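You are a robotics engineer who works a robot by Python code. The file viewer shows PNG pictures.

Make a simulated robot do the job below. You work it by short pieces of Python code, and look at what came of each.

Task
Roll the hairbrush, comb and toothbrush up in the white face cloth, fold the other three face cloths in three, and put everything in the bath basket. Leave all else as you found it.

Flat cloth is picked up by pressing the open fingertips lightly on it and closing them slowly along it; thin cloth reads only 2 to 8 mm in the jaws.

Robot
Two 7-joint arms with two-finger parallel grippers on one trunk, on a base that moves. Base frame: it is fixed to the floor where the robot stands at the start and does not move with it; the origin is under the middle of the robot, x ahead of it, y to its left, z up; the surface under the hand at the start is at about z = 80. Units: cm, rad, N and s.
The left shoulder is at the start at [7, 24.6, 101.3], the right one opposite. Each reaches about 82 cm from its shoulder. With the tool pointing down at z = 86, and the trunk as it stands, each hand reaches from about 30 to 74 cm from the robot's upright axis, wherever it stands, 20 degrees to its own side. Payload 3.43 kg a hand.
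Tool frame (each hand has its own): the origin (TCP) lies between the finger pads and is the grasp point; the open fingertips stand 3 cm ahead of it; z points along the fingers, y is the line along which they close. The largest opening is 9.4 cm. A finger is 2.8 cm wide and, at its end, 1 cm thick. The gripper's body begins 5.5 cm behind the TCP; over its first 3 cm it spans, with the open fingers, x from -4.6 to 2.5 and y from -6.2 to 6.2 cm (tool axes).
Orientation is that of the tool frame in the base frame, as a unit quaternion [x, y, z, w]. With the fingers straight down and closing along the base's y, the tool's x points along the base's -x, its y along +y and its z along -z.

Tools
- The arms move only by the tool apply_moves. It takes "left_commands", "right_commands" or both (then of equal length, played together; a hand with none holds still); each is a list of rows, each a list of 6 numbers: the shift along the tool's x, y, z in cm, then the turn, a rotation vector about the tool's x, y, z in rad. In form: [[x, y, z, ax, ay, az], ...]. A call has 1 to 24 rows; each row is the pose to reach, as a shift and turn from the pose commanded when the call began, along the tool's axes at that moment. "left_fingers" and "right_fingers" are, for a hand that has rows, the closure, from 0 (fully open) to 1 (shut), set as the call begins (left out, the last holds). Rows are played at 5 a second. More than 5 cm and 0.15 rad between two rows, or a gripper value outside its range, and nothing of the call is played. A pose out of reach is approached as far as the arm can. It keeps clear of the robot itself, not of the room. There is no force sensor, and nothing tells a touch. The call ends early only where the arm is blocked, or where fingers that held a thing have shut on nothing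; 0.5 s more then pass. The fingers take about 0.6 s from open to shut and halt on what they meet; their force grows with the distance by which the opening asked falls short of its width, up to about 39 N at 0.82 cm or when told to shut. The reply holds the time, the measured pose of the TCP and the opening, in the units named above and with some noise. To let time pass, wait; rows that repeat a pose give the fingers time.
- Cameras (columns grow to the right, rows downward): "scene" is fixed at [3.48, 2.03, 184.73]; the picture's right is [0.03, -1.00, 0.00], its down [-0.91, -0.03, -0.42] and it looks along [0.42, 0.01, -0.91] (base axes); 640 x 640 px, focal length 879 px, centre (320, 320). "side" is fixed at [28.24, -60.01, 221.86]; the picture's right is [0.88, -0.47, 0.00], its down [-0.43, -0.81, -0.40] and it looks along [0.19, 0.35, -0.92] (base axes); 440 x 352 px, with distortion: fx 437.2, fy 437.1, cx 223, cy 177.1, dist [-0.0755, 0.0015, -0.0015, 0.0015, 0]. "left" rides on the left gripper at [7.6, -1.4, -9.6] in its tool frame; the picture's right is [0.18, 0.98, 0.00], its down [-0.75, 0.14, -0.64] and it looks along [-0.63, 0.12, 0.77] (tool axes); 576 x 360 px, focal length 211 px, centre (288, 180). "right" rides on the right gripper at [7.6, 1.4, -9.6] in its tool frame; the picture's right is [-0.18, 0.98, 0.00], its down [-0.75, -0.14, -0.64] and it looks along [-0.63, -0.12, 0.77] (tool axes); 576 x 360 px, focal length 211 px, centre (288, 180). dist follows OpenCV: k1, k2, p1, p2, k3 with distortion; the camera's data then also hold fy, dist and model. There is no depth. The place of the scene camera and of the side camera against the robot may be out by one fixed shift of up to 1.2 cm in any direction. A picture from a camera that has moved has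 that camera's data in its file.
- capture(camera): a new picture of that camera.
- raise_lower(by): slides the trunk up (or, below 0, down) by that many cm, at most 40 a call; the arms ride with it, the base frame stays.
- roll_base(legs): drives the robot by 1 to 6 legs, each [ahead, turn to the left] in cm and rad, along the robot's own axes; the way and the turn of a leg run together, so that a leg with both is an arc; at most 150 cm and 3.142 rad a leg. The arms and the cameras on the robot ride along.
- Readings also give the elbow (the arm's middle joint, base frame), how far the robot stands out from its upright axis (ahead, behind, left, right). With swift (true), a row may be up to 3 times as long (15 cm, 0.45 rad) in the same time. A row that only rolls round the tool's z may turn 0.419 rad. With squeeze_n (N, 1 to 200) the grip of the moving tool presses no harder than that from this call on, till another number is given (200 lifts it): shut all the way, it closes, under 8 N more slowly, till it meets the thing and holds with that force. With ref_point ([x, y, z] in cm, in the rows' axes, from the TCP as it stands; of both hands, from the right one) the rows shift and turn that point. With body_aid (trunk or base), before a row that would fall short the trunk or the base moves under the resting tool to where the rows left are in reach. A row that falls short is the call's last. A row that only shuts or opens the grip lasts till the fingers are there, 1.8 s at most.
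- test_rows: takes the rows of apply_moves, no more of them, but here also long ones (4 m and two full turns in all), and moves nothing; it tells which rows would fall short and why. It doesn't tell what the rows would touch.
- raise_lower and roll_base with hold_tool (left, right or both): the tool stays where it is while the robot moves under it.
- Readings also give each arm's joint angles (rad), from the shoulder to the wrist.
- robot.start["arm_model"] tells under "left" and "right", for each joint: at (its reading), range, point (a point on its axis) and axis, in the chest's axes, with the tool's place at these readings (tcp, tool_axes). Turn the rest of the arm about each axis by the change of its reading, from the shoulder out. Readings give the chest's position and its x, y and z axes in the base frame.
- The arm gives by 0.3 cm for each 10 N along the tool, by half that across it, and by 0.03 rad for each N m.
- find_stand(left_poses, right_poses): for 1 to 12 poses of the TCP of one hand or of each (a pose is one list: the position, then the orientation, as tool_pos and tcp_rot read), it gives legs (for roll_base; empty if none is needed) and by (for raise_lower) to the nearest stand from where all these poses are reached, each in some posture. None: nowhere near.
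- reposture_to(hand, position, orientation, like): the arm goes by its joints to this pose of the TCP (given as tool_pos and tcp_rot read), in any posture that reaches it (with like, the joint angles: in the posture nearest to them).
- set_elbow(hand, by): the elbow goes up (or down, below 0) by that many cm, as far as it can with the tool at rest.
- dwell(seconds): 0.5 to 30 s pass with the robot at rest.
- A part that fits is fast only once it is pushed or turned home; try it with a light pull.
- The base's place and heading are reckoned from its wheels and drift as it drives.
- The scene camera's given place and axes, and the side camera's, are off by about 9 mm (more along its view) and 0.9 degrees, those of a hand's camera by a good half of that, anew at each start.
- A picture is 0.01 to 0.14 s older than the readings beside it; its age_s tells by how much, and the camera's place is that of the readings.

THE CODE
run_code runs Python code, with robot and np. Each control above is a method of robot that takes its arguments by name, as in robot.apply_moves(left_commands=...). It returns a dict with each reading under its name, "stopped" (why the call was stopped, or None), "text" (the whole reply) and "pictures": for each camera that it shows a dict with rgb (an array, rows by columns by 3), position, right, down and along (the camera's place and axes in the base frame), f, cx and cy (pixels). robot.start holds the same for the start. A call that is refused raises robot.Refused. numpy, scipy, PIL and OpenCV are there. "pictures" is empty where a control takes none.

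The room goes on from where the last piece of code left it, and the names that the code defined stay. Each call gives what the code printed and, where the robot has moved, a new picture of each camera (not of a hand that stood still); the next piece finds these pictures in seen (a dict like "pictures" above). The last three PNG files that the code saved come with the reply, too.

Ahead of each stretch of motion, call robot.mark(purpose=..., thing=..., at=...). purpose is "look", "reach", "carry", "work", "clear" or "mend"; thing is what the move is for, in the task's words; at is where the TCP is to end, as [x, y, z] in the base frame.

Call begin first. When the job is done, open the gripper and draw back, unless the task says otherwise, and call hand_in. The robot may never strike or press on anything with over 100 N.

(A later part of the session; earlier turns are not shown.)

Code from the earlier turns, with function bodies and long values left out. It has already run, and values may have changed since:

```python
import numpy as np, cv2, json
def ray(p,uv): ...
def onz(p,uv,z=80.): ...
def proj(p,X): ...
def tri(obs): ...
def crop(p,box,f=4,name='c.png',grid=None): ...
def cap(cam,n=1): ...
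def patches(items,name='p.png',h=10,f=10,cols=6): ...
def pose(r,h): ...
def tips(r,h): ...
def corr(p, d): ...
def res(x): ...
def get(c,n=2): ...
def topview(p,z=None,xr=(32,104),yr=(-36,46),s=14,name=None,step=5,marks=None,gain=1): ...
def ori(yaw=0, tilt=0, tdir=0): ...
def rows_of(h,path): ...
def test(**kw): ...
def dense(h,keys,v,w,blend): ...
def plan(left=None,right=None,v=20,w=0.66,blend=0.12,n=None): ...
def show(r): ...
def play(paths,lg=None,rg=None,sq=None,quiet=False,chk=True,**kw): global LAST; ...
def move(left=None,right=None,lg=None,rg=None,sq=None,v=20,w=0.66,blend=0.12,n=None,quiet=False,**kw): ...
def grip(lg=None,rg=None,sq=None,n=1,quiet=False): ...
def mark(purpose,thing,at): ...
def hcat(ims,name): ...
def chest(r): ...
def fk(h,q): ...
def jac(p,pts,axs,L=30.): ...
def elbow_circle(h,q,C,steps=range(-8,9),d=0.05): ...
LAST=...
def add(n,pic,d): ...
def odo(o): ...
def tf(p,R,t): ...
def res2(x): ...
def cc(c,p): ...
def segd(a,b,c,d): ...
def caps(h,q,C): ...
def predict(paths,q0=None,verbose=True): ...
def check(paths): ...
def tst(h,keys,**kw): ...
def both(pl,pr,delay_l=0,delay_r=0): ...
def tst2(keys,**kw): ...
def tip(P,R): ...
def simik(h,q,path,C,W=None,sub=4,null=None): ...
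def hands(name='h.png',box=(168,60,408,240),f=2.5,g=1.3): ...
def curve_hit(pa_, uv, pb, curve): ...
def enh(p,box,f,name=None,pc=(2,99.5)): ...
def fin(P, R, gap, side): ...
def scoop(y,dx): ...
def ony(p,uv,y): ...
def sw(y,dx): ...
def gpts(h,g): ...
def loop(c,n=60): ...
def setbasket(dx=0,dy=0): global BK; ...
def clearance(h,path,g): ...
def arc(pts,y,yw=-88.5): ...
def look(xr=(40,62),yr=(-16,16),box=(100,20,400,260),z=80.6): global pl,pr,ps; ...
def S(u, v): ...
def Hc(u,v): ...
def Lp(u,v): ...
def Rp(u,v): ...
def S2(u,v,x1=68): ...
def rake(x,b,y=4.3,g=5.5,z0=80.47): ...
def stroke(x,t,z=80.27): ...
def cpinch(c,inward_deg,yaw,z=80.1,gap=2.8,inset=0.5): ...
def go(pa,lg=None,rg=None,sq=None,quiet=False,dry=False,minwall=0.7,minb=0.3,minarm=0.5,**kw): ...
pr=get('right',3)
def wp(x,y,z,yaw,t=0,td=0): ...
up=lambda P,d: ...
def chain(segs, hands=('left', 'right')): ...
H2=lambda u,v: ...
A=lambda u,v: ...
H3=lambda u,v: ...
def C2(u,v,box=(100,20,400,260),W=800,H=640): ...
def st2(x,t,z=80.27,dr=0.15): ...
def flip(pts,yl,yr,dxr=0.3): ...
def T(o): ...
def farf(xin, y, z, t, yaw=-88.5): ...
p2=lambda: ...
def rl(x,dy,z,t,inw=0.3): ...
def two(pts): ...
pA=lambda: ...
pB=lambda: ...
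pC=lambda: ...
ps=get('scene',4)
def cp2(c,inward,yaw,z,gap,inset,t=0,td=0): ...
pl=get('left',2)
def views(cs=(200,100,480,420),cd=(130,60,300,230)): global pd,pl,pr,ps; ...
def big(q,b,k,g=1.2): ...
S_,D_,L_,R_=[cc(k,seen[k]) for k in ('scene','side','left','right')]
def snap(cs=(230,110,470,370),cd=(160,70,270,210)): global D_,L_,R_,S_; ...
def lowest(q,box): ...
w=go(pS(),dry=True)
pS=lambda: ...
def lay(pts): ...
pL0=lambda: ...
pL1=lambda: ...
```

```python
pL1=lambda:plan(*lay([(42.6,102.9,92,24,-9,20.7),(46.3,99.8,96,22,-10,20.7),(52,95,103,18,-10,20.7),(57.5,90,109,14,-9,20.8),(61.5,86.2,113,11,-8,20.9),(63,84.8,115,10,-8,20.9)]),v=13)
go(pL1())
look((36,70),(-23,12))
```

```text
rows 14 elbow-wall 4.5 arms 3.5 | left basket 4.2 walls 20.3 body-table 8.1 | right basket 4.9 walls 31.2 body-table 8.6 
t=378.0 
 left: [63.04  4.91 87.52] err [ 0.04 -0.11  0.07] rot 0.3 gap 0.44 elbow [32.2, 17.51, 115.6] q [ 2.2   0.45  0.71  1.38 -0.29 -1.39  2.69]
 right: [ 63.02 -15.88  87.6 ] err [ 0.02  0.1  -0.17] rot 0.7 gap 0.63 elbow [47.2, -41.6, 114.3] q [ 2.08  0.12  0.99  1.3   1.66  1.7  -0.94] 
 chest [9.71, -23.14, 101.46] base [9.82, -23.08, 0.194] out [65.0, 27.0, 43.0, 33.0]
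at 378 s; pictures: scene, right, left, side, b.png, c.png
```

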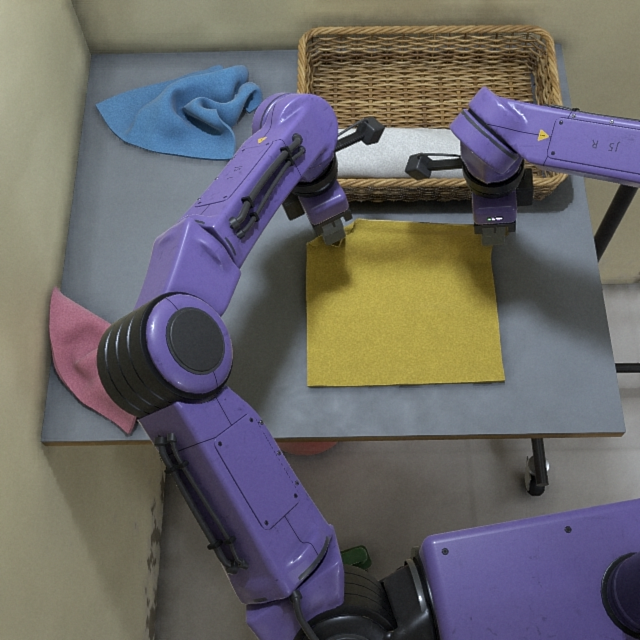

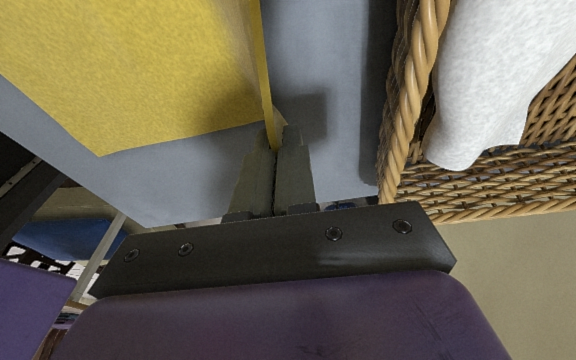

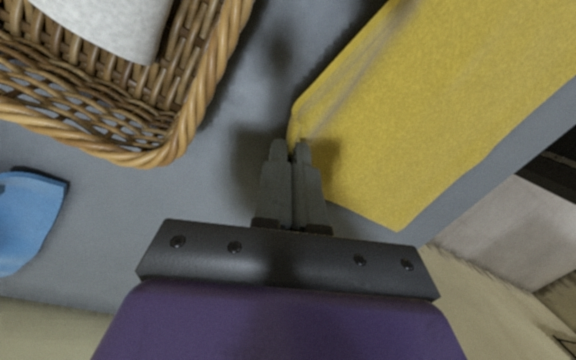

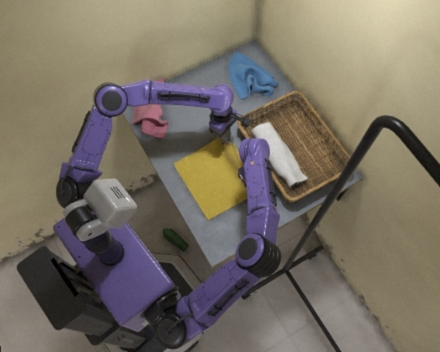

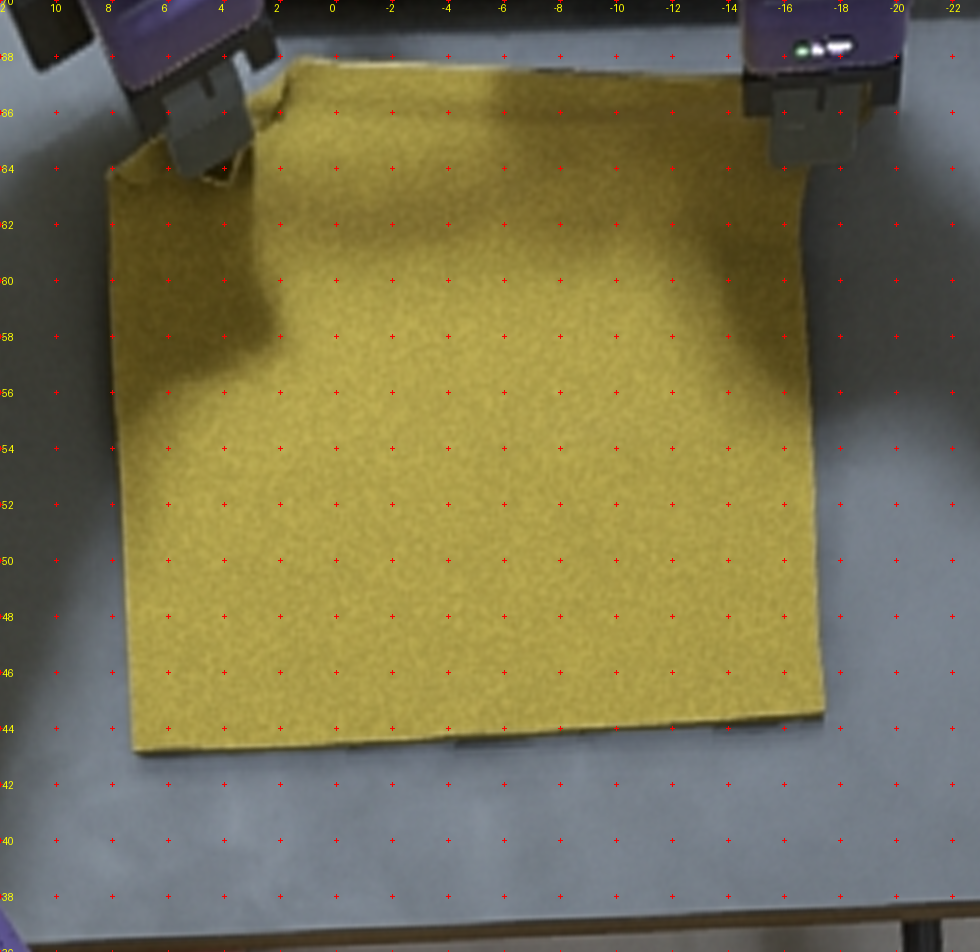

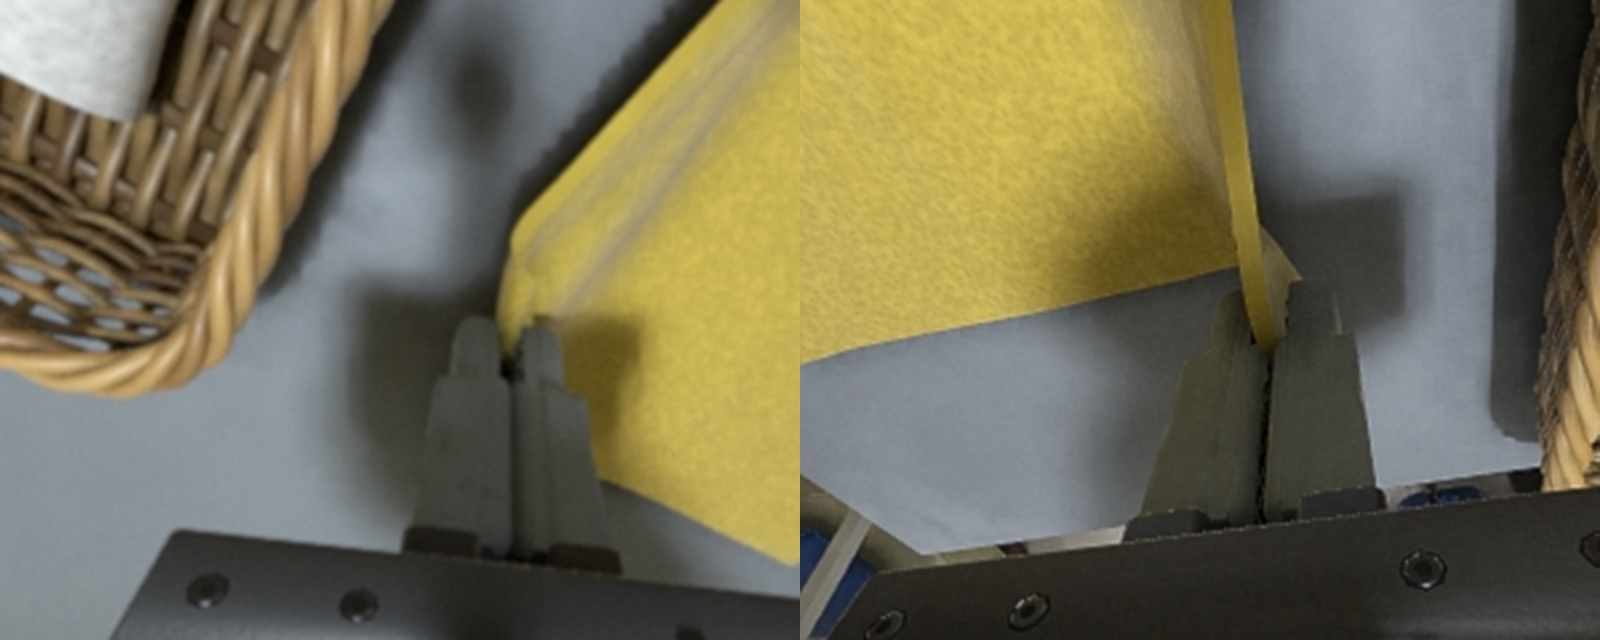

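```python
print('hang R corner',T([(S_,(501.7,410)),(D_,(194.1,220.3))]))
print('hang L corner on x',[ (z,onz(S_,(250+172/3,230+493/3),z).round(1)) for z in (81,82,83)])
# top edge now: scene + right cam
def TV(u,v,x1,y1,s): 
    return np.ravel(proj(ps,np.array([x1-v/s,y1-u/s,80.6])))[:2]
for uv in ((430,30),(440,130),(450,230),(460,320)):
    o,d=ray(pr,C2(*uv));print('R edge',[ (o+d*(z-o[2])/d[2]).round(2).tolist() for z in (86,87,87.5)])
for u,v in ((700,76),(500,68),(310,60)):
    print('scene edge',[onz(ps,TV(u,v,70,12,28),z).round(2).tolist() for z in (86,87,87.5)])
# right side edge: scene vs right cam
for u,v in ((824,712),(812,470),(805,330),(801,220),(806,170)):
    print('side',[onz(ps,TV(u,v,70,12,28),z).round(2).tolist() for z in (80.3,81,82,83)])
for uv in ((0,362),(150,328),(300,300),(380,280),(440,265),(500,278)):
    print('rc',[onz(pr,C2(*uv),z).round(2).tolist() for z in (80.3,81,82,83,84.5)])
```

```text
hang R corner (array([ 40.04, -16.29,  82.94]), array([0.25, 0.25]))
hang L corner on x [(81, array([41.9,  7.2, 81. ])), (82, array([41.5,  7.1, 82. ])), (83, array([41.2,  7.1, 83. ]))]
R edge [[63.77, -9.28, 86.0], [63.9, -9.07, 87.0], [63.97, -8.96, 87.5]]
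R edge [[63.55, -10.69, 86.0], [63.7, -10.34, 87.0], [63.78, -10.16, 87.5]]
R edge [[63.27, -12.5, 86.0], [63.45, -11.97, 87.0], [63.54, -11.71, 87.5]]
R edge [[62.95, -14.65, 86.0], [63.16, -13.91, 87.0], [63.27, -13.54, 87.5]]
scene edge [[63.94, -12.21, 86.0], [63.32, -12.06, 87.0], [63.0, -11.99, 87.5]]
scene edge [[64.21, -5.44, 86.0], [63.58, -5.36, 87.0], [63.27, -5.32, 87.5]]
scene edge [[64.48, 0.99, 86.0], [63.85, 1.0, 87.0], [63.54, 1.01, 87.5]]
side [[44.7, -17.48, 80.3], [44.42, -17.35, 81.0], [44.01, -17.16, 82.0], [43.61, -16.97, 83.0]]
side [[53.37, -17.05, 80.3], [53.03, -16.92, 81.0], [52.54, -16.74, 82.0], [52.06, -16.55, 83.0]]
side [[58.38, -16.8, 80.3], [58.01, -16.67, 81.0], [57.47, -16.49, 82.0], [56.94, -16.31, 83.0]]
side [[62.32, -16.66, 80.3], [61.92, -16.53, 81.0], [61.35, -16.35, 82.0], [60.78, -16.17, 83.0]]
side [[64.11, -16.84, 80.3], [63.7, -16.71, 81.0], [63.11, -16.53, 82.0], [62.52, -16.34, 83.0]]
rc [[44.69, -17.55, 80.3], [45.59, -17.09, 81.0], [46.88, -16.43, 82.0], [48.17, -15.77, 83.0], [50.1, -14.78, 84.5]]
rc [[51.04, -17.18, 80.3], [51.66, -16.73, 81.0], [52.55, -16.1, 82.0], [53.44, -15.46, 83.0], [54.77, -14.51, 84.5]]
rc [[56.67, -17.06, 80.3], [57.04, -16.62, 81.0], [57.58, -15.99, 82.0], [58.11, -15.37, 83.0], [58.91, -14.42, 84.5]]
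rc [[59.56, -16.82, 80.3], [59.81, -16.39, 81.0], [60.16, -15.78, 82.0], [60.51, -15.17, 83.0], [61.03, -14.25, 84.5]]
rc [[61.62, -16.65, 80.3], [61.78, -16.23, 81.0], [62.0, -15.62, 82.0], [62.22, -15.02, 83.0], [62.55, -14.12, 84.5]]
rc [[63.42, -17.48, 80.3], [63.49, -17.02, 81.0], [63.6, -16.37, 82.0], [63.71, -15.71, 83.0], [63.87, -14.73, 84.5]]
at 378 s; pictures: none, as the robot has not moved
```

```python
mark('work','yellow face cloth',[54.6,4.15,84.6])
def wq(x,y,z,yaw,tf,tl=0):
    # lean forward by tf and toward +y by tl
    t=np.hypot(tf,tl);return wp(x,y,z,yaw,t,np.degrees(np.arctan2(tl,tf)))
L=[wq(61.3,4.4,85.4,98,6,-14),wq(58.8,4.3,84.8,78,16,-13),wq(56.8,4.2,83.1,62,26,-8),wq(56.05,4.15,82.2,54,30,-5)]
R=[wq(61.5,-16.45,85.5,-89,6,-8),wq(59.1,-16.6,84.8,-88,16,-8),wq(57.1,-16.7,83.0,-87,26,-8),wq(56.35,-16.75,82.05,-87,30,-8)]
go(plan(L,R,v=9,w=0.6))
look((40,66),(-23,12))
```

```text
rows 13 elbow-wall 6.2 arms 1.9 | left basket 4.4 walls 24.9 body-table 4.6 | right basket 5.1 walls 31.6 body-table 4.4 
t=380.9 
 left: [54.6   4.37 84.85] err [ 0.05 -0.03  0.06] rot 0.2 gap 0.44 elbow [21.9, 26.0, 115.1] q [ 2.44  0.87  0.62  2.21 -1.5  -0.85  2.27]
 right: [ 54.93 -16.31  84.54] err [ 0.08  0.04 -0.08] rot 0.4 gap 0.59 elbow [43.9, -41.7, 119.4] q [ 2.3   0.09  0.95  1.95  1.25  1.38 -0.13] 
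 chest [9.72, -23.15, 101.41] base [9.82, -23.08, 0.194] out [52.0, 27.0, 54.0, 32.0]
at 381 s; pictures: scene, right, left, side, b.png, c.png
```

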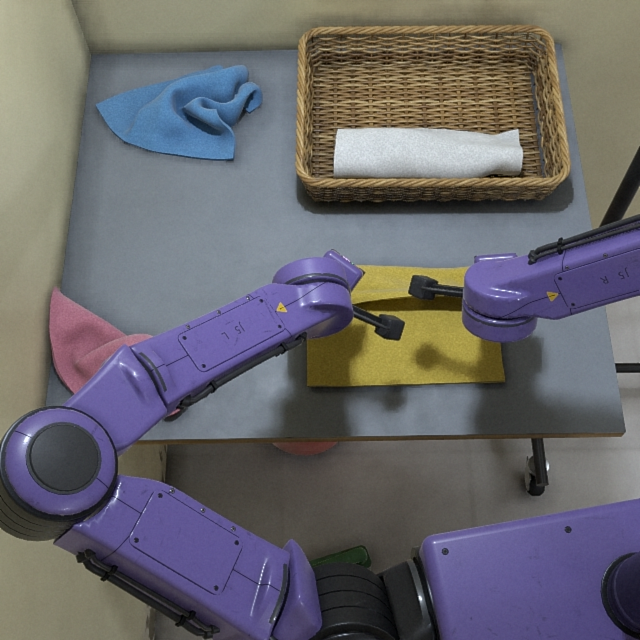

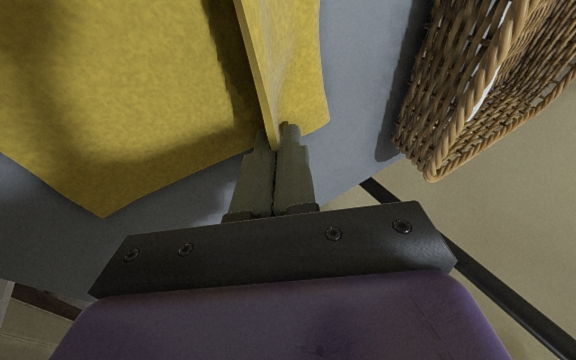

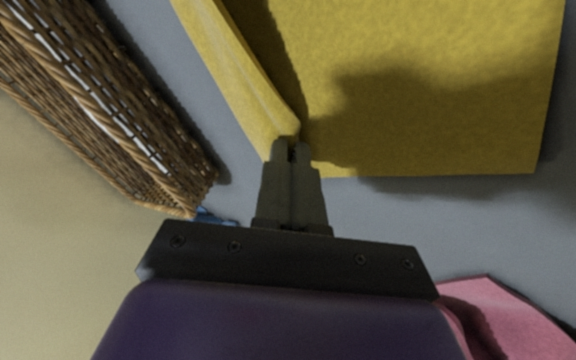

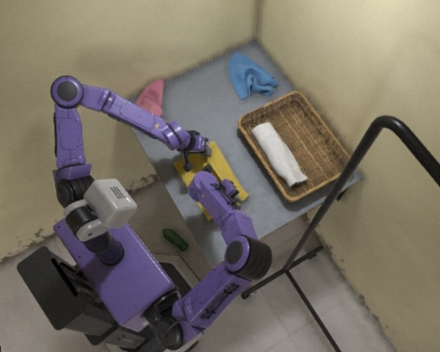

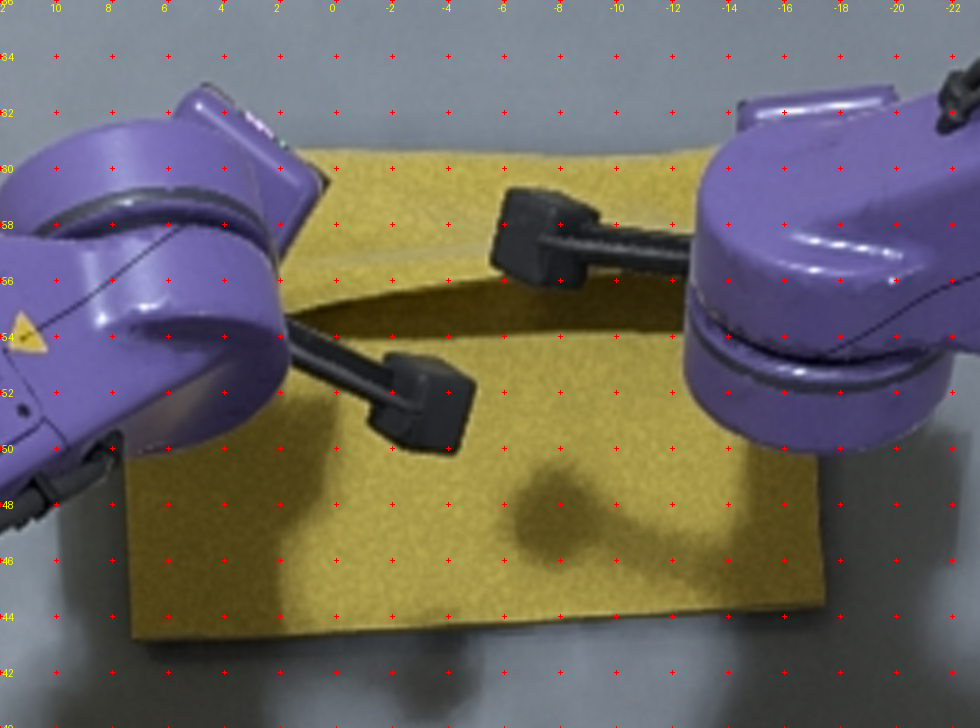

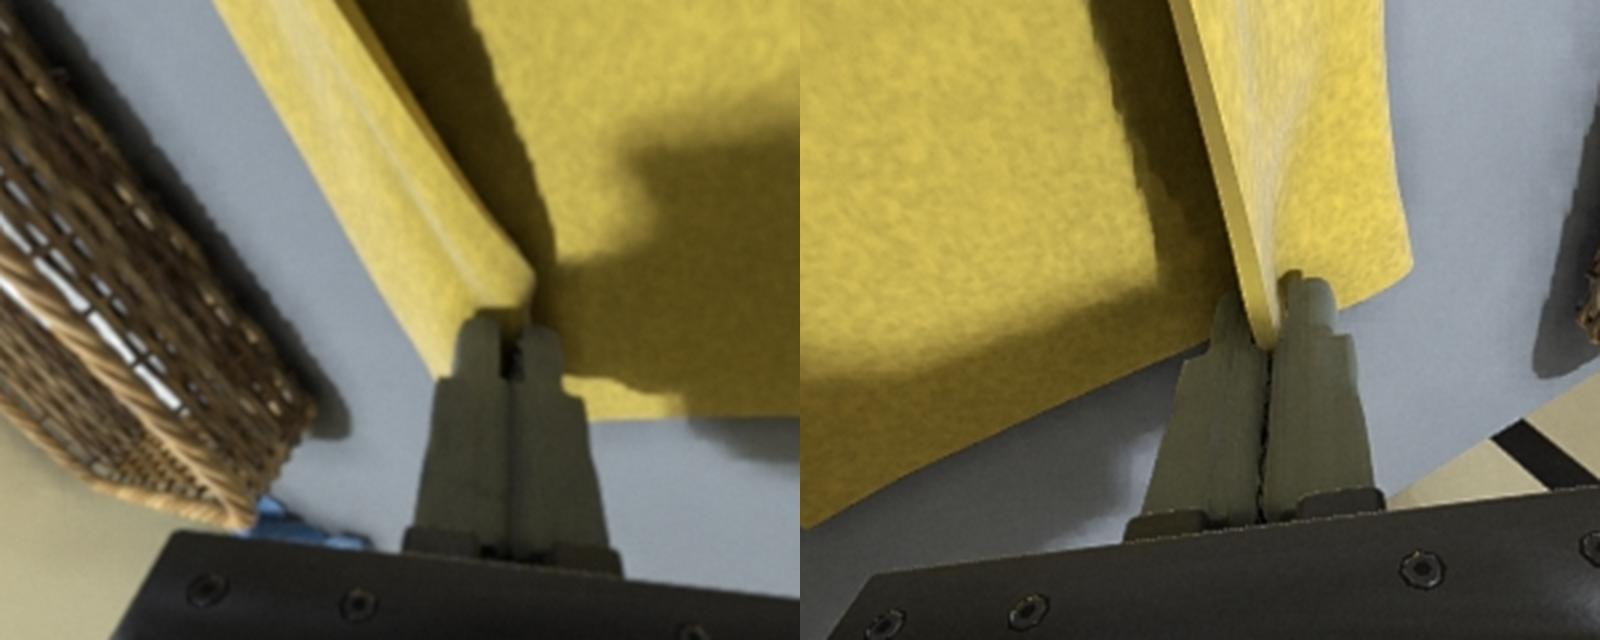

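```python
print([np.round(j['range'],2).tolist() for j in robot.start['arm_model']['left']['joints']] if 'joints' in robot.start['arm_model']['left'] else robot.start['arm_model']['left'].keys())
mark('clear','yellow face cloth',[52,5,88])
go(plan(left=[wq(55.3,4.5,82.7,54,28,-5)],right=[wq(55.5,-16.9,82.5,-85,28,-6)],n=2),lg=2.2,rg=2.2,quiet=True)
cL=np.array([43.2,7.25]);cR=np.array([44.55,-17.4])
PL=cp2(cL,-42,48,80.08,3.7,1.0);PR=cp2(cR,48,-42,80.02,3.7,1.0)
pa=lambda:plan(left=[wq(53.4,5.3,84.2,53,22,-4),wq(49,5.5,85,50,10,-2),up(PL,2.6)],right=[wq(53.6,-17.2,84.2,-78,22,-4),wq(49.5,-16.2,85,-58,10,0),up(PR,2.6)],v=14)
print(go(chain([pa,lambda:plan([PL],[PR])]),lg=3.7,rg=3.7,dry=True))
mark('reach','yellow face cloth',PL[0].round(1).tolist())
go(pa(),lg=3.7,rg=3.7)
look((40,66),(-23,12))
```

```text
dict_keys(['at', 'range', 'point', 'axis', 'slides', 'tcp', 'tool_axes'])
rows 2 elbow-wall 6.0 arms 2.6 | left basket 11.7 walls 27.3 body-table 4.5 | right basket 12.3 walls 42.7 body-table 4.3 
rows 12 elbow-wall 6.0 arms 3.0 | left basket 11.8 walls 26.8 body-table 4.1 | right basket 12.3 walls 42.8 body-table 4.1 
{'wall': np.float64(6.037466185696956), 'arm': np.float64(2.9611216643269316), 'q': {'left': array([ 2.49,  0.82,  0.6 ,  2.2 , -0.83, -1.28,  1.98]), 'right': array([ 2.12,  0.27,  1.11,  1.97,  1.62,  1.33, -1.11])}}
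rows 9 elbow-wall 6.0 arms 3.0 | left basket 11.8 walls 26.8 body-table 4.8 | right basket 12.3 walls 42.8 body-table 4.8 
t=384.1 
 left: [45.36  5.44 85.73] err [0.04 0.1  0.05] rot 0.1 gap 3.74 elbow [21.0, 25.0, 117.3] q [ 2.55  0.83  0.62  2.2  -0.74 -1.35  1.98]
 right: [ 46.49 -15.24  85.61] err [ 0.03  0.04 -0.01] rot 0.3 gap 3.7 elbow [46.5, -46.7, 116.3] q [ 2.16  0.29  1.15  1.96  1.65  1.39 -1.15] 
 chest [9.71, -23.14, 101.45] base [9.82, -23.08, 0.194] out [46.0, 27.0, 53.0, 37.0]
at 384 s; pictures: scene, right, left, side, b.png, c.png
```

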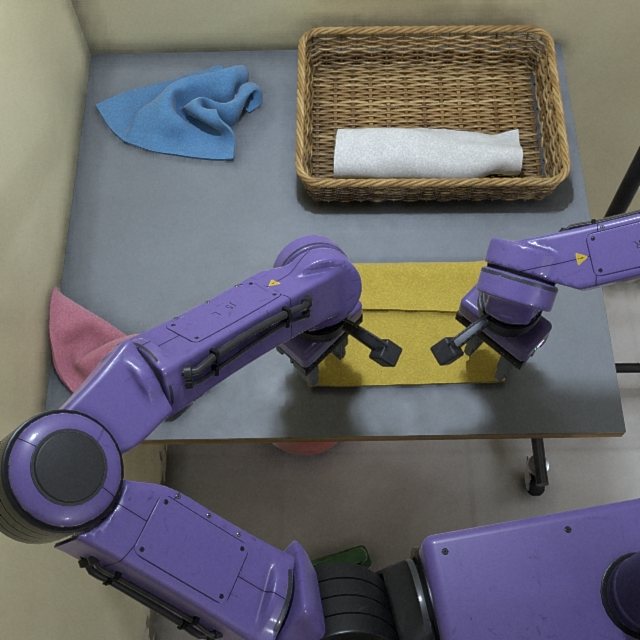

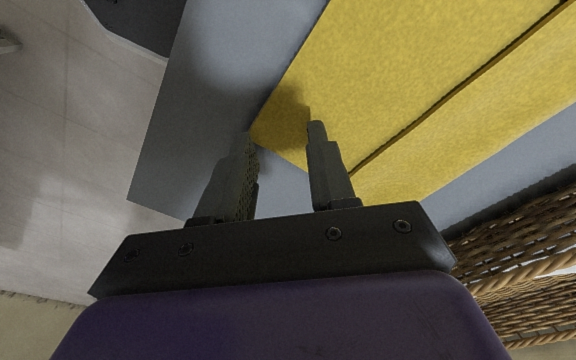

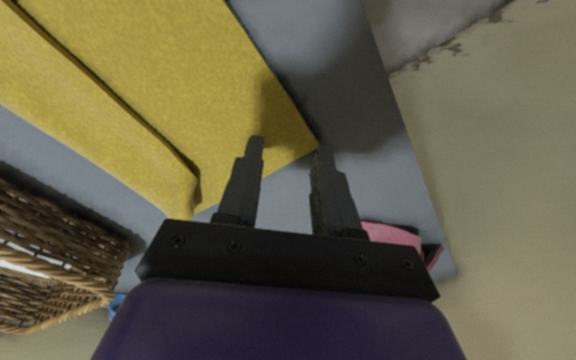

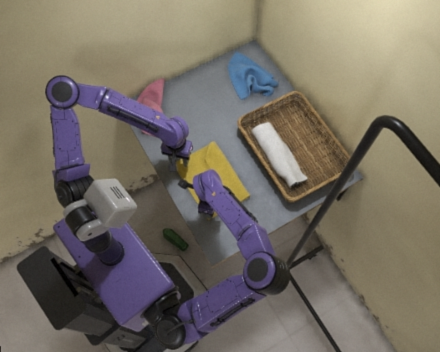

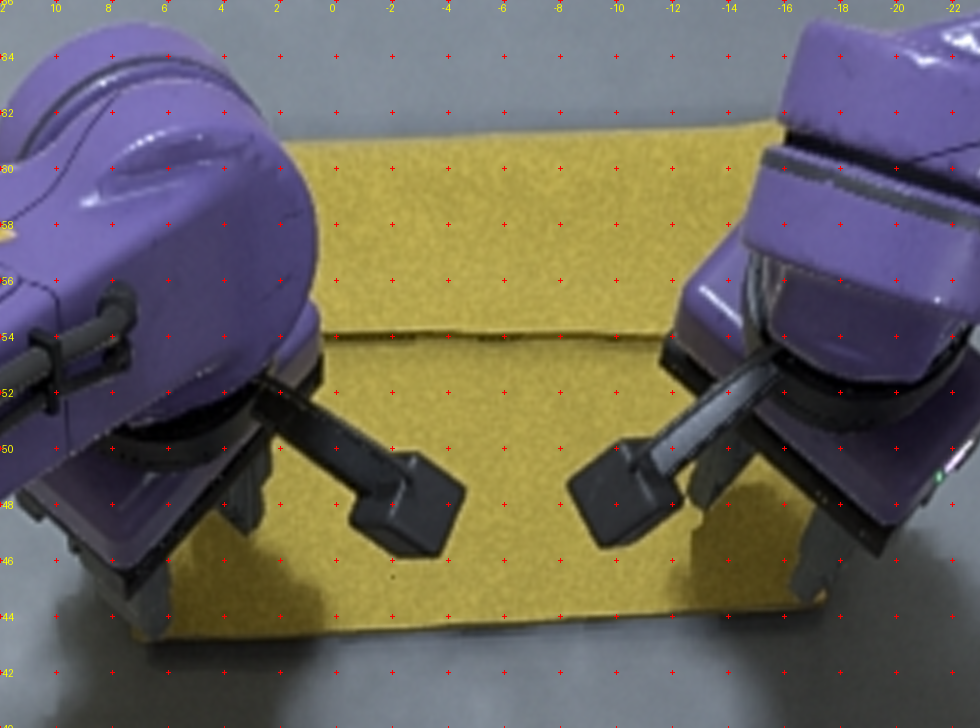

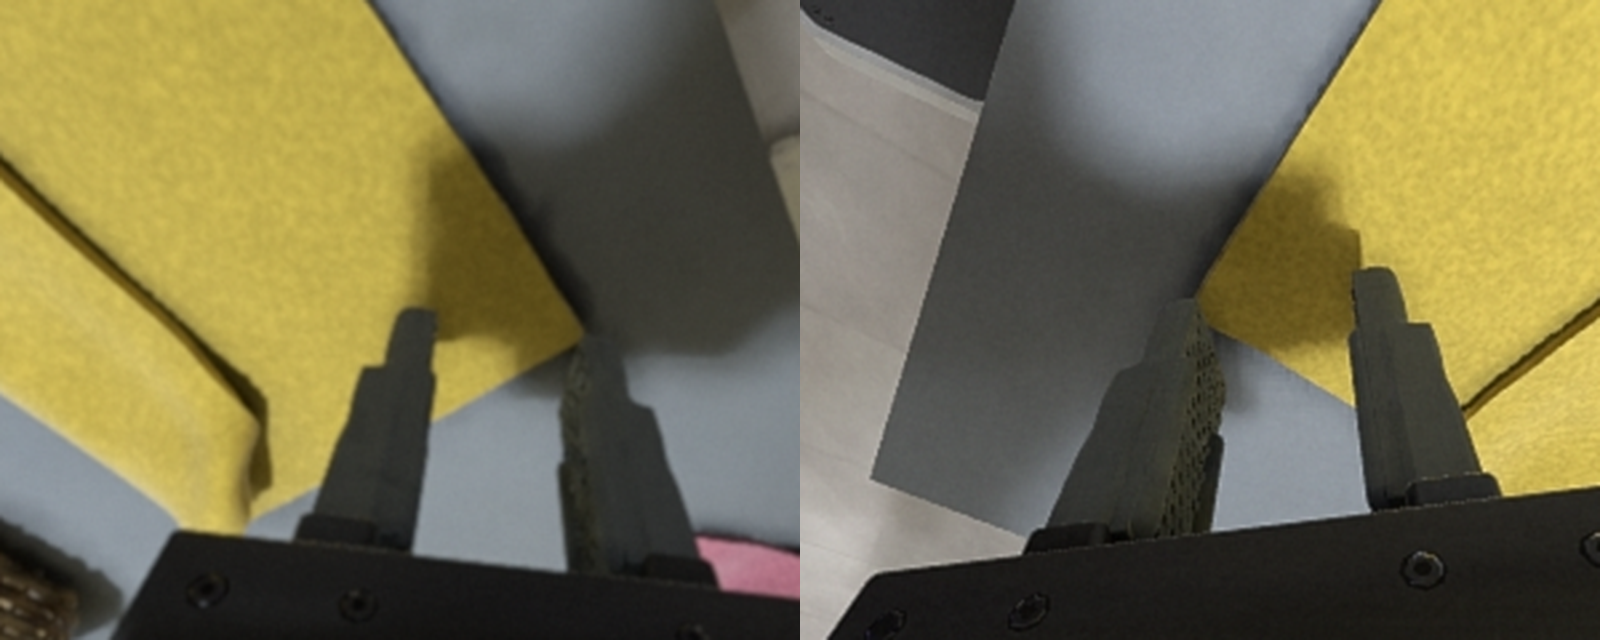

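```python
big(pl,(140,130,260,235),9,1.3).save('a.png')
pd=get('side',3);big(pd,(170,130,260,225),10).save('b.png')
print('L',onz(pl,C2(586,335),80.33).round(2),'R',onz(pr,C2(385,315),80.33).round(2))
for uv in ((100,250),(200,350),(255,410),(248,470),(243,520),(272,485)): print(onz(pl,C2(*uv),80.9).round(2),onz(pl,C2(*uv),81.6).round(2))
print(np.round(robot.start['arm_model']['left']['range'],2))
```

```text
L [43.42  7.2  80.33] R [ 44.56 -17.61  80.33]
[53.43 -2.49 80.9 ] [52.84 -2.46 81.6 ]
[53.73  1.09 80.9 ] [53.11  0.95 81.6 ]
[54.08  3.64 80.9 ] [53.46  3.38 81.6 ]
[56.47  5.49 80.9 ] [55.73  5.14 81.6 ]
[58.81  7.33 80.9 ] [57.95  6.9  81.6 ]
[56.3   6.51 80.9 ] [55.57  6.12 81.6 ]
[[-1.15  2.97]
 [-0.4   2.57]
 [-2.57  2.57]
 [ 0.03  2.51]
 [-2.86  2.86]
 [-2.86  2.86]
 [-3.    3.  ]]
at 384 s; pictures: a.png, b.png
```

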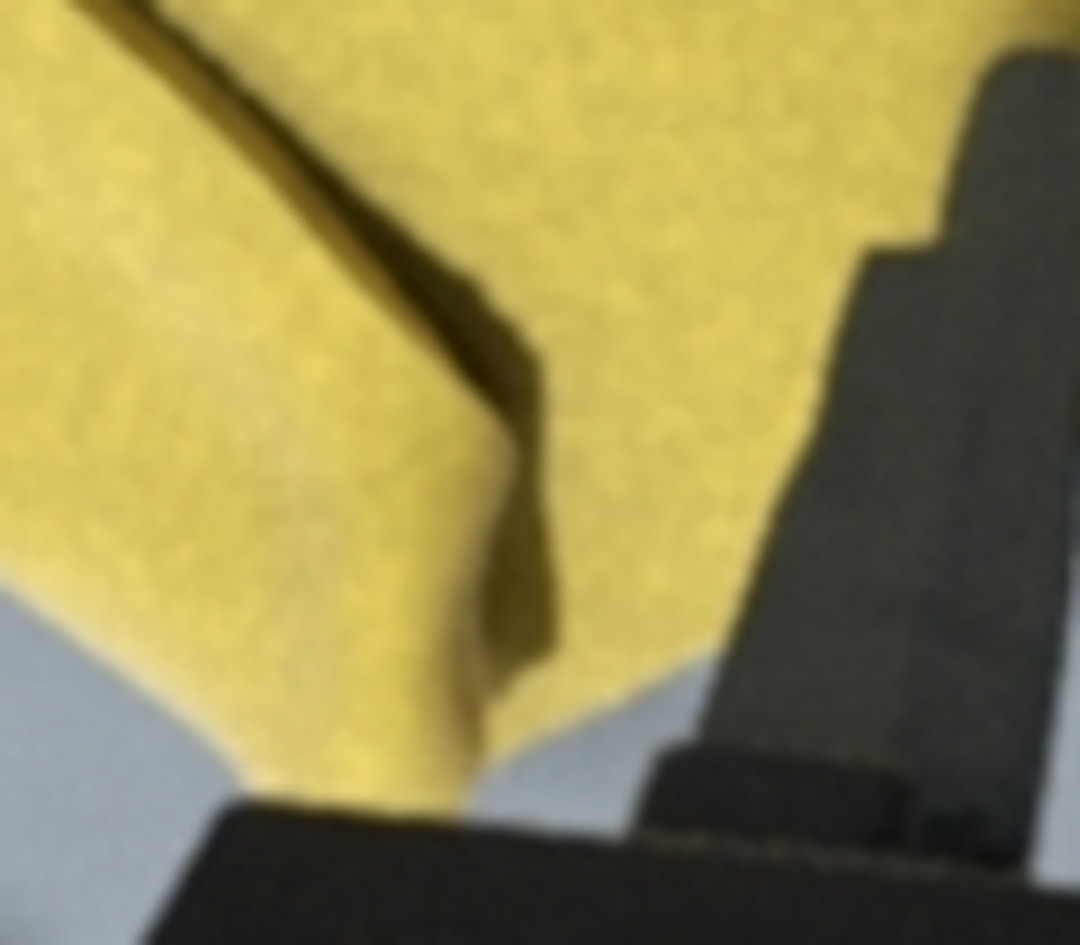

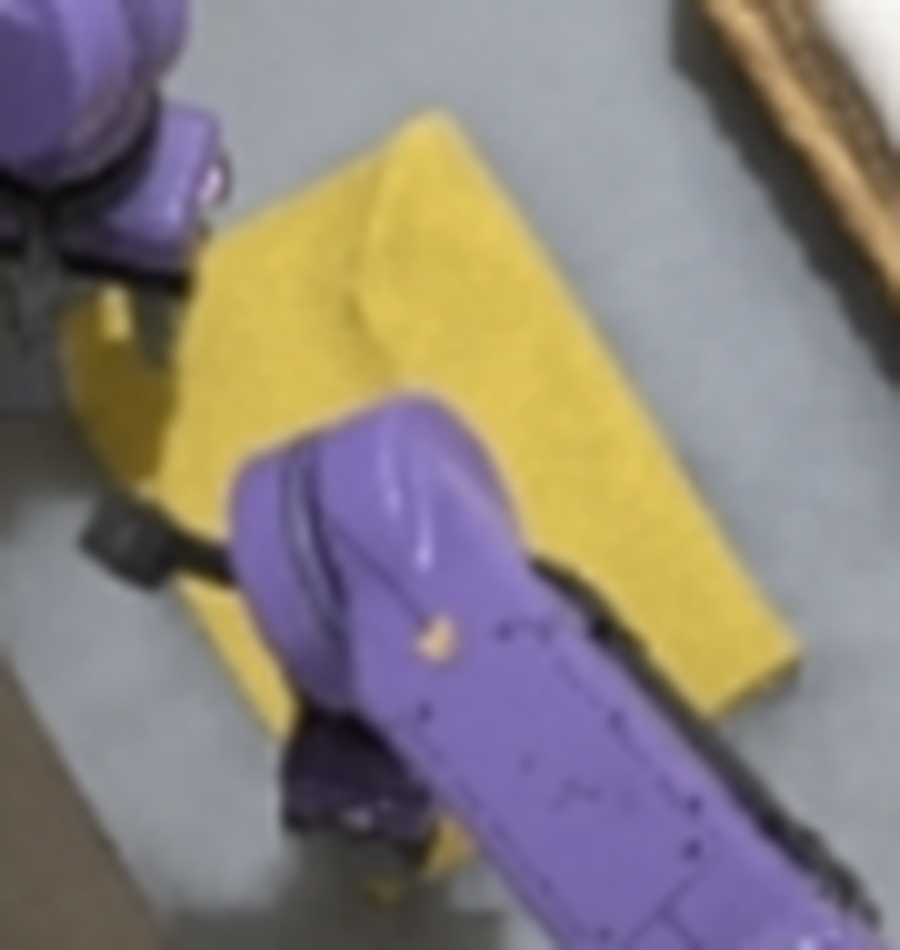

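```python
mark('mend','yellow face cloth',[54.6,1.3,83.5])
go(plan(left=[wq(50,3.3,83.6,72,2),wq(54.5,1.3,82.8,90,4)],v=14),lg=2.7)
look((40,66),(-23,12))
```

```text
rows 8 elbow-wall 7.6 arms 2.1 | left basket 11.5 walls 27.7 body-table 6.6 
t=386.2 
 left: [54.34  1.32 85.76] err [ 0.05  0.02 -0.03] rot 0.3 gap 2.66 elbow [28.0, 17.4, 120.3] q [ 2.44  0.47  0.63  1.89 -0.62 -1.14  2.57]
 right: [ 46.52 -15.24  85.61] err [ 0.06  0.04 -0.01] rot 0.2 gap 3.7 elbow [46.5, -46.7, 116.4] q [ 2.16  0.29  1.14  1.97  1.65  1.39 -1.15] 
 chest [9.73, -23.13, 101.51] base [9.82, -23.08, 0.194] out [53.0, 27.0, 44.0, 37.0]
at 386 s; pictures: scene, left, side, b.png, c.png
```

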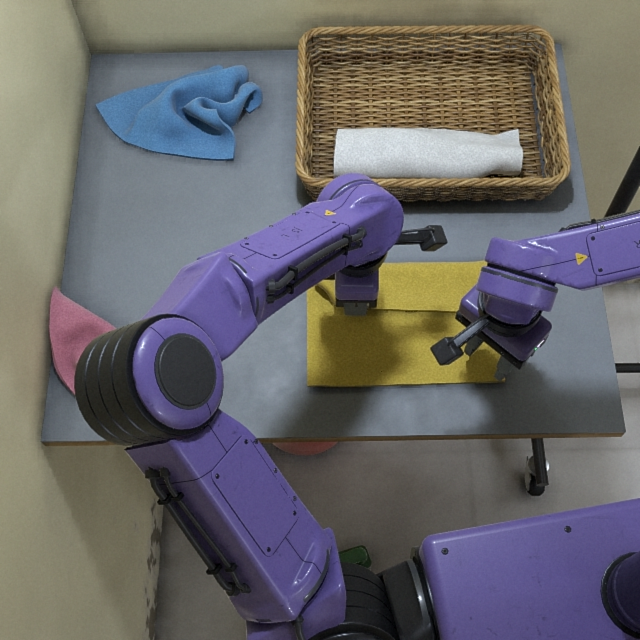

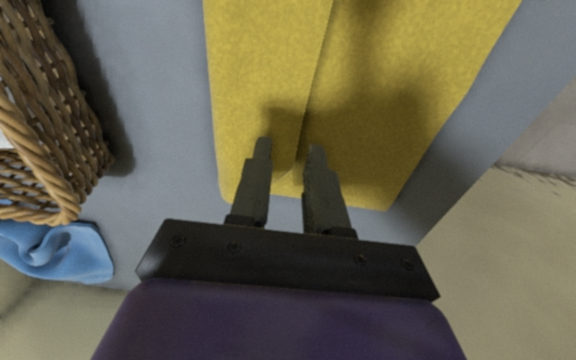

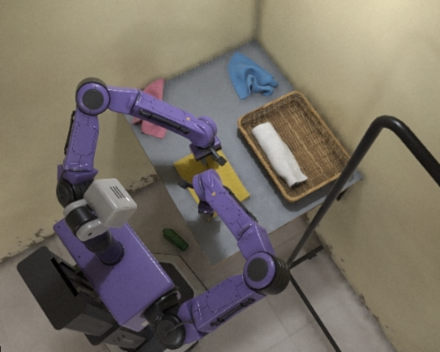

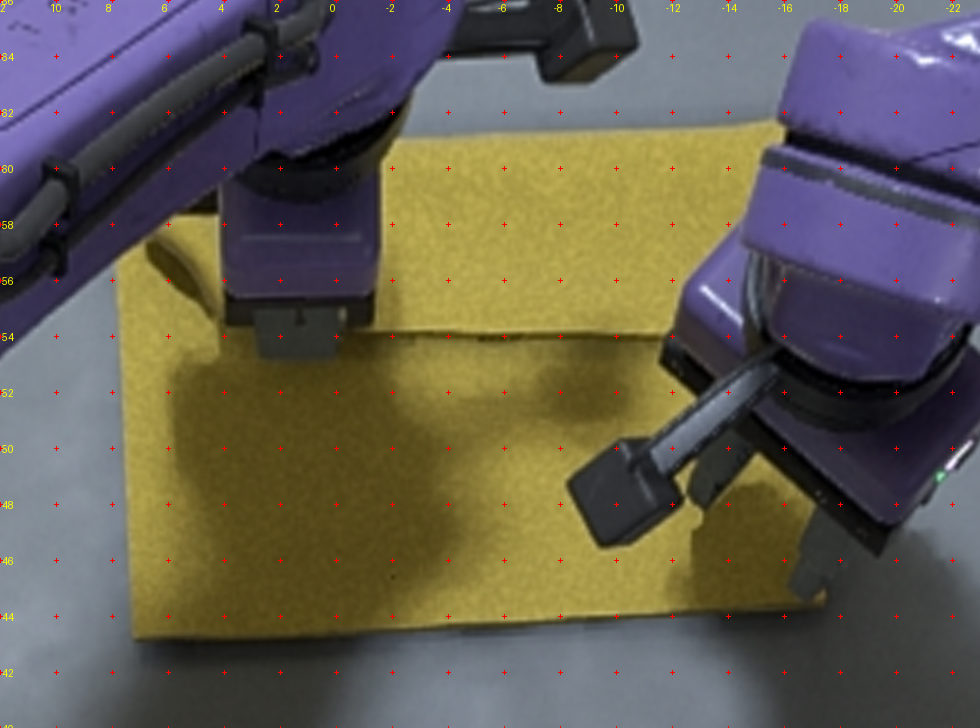

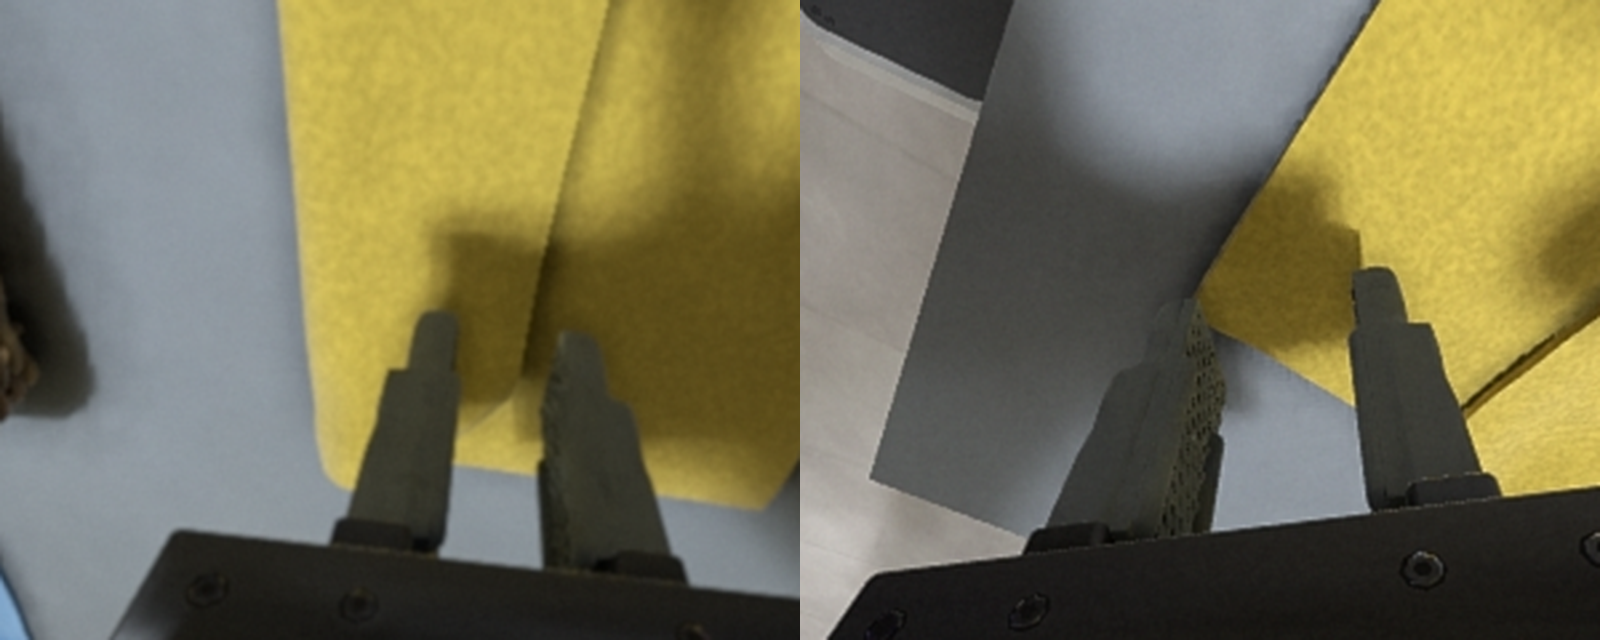

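```python
for uv in ((560,180),(540,270),(528,340),(520,385),(490,415),(460,433)): print(onz(pl,C2(*uv),80.7).round(2),onz(pl,C2(*uv),81.4).round(2))
big(ps,(295,255,375,325),12).save('a.png')
```

```text
[54.18 -3.14 80.7 ] [54.23 -3.33 81.4 ]
[54.13 -0.69 80.7 ] [54.19 -0.99 81.4 ]
[53.99  1.6  80.7 ] [54.05  1.19 81.4 ]
[53.89  3.31 80.7 ] [53.95  2.82 81.4 ]
[54.64  4.78 80.7 ] [54.67  4.22 81.4 ]
[55.54  5.83 80.7 ] [55.53  5.23 81.4 ]
at 386 s; pictures: a.png
```

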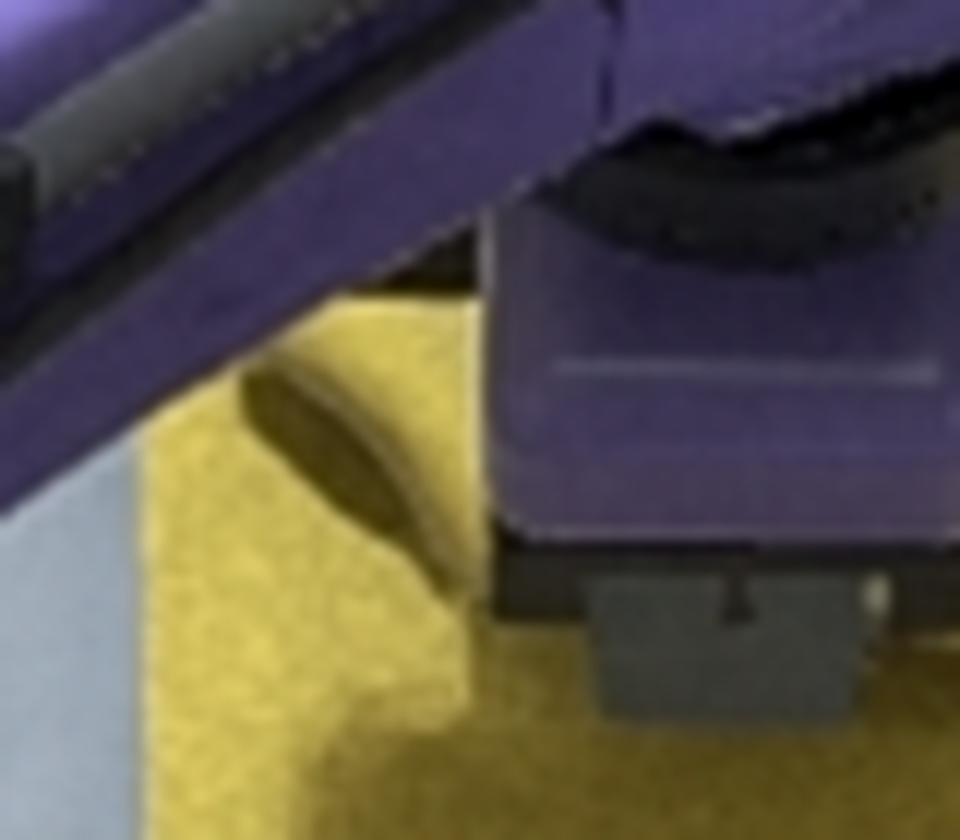

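```python
go(plan(left=[wq(54.95,1.2,80.5,90,4)],v=7))
go(plan(left=[wq(56.0,1.2,80.55,90,4)],n=7),lg=0,sq=7)
look((46,66),(-10,12))
```

```text
rows 4 elbow-wall 15.0 arms 3.0 | left basket 10.1 walls 32.9 body-table 4.3 
t=387.2 
 left: [54.75  1.23 83.61] err [0.01 0.03 0.12] rot 0.2 gap 2.66 elbow [29.2, 16.9, 119.7] q [ 2.4   0.44  0.62  1.88 -0.66 -1.08  2.56]
 right: [ 46.5  -15.27  85.61] err [ 0.04  0.01 -0.01] rot 0.2 gap 3.7 elbow [46.5, -46.7, 116.4] q [ 2.16  0.29  1.14  1.97  1.65  1.39 -1.15] 
 chest [9.7, -23.16, 101.51] base [9.82, -23.08, 0.194] out [54.0, 27.0, 43.0, 37.0] 
rows 7 elbow-wall 15.6 arms 3.2 | left basket 9.2 walls 33.0 body-table 4.3 
t=389.4 
 left: [55.82  1.17 83.71] err [ 0.03 -0.03  0.17] rot 0.3 gap 0.55 elbow [29.8, 16.5, 119.4] q [ 2.38  0.42  0.62  1.83 -0.64 -1.09  2.54]
 right: [ 46.49 -15.28  85.61] err [ 0.03  0.   -0.01] rot 0.2 gap 3.7 elbow [46.5, -46.7, 116.4] q [ 2.16  0.29  1.14  1.97  1.65  1.39 -1.15] 
 chest [9.69, -23.17, 101.51] base [9.82, -23.08, 0.194] out [55.0, 27.0, 42.0, 37.0]
at 389 s; pictures: scene, left, side, b.png, c.png
```

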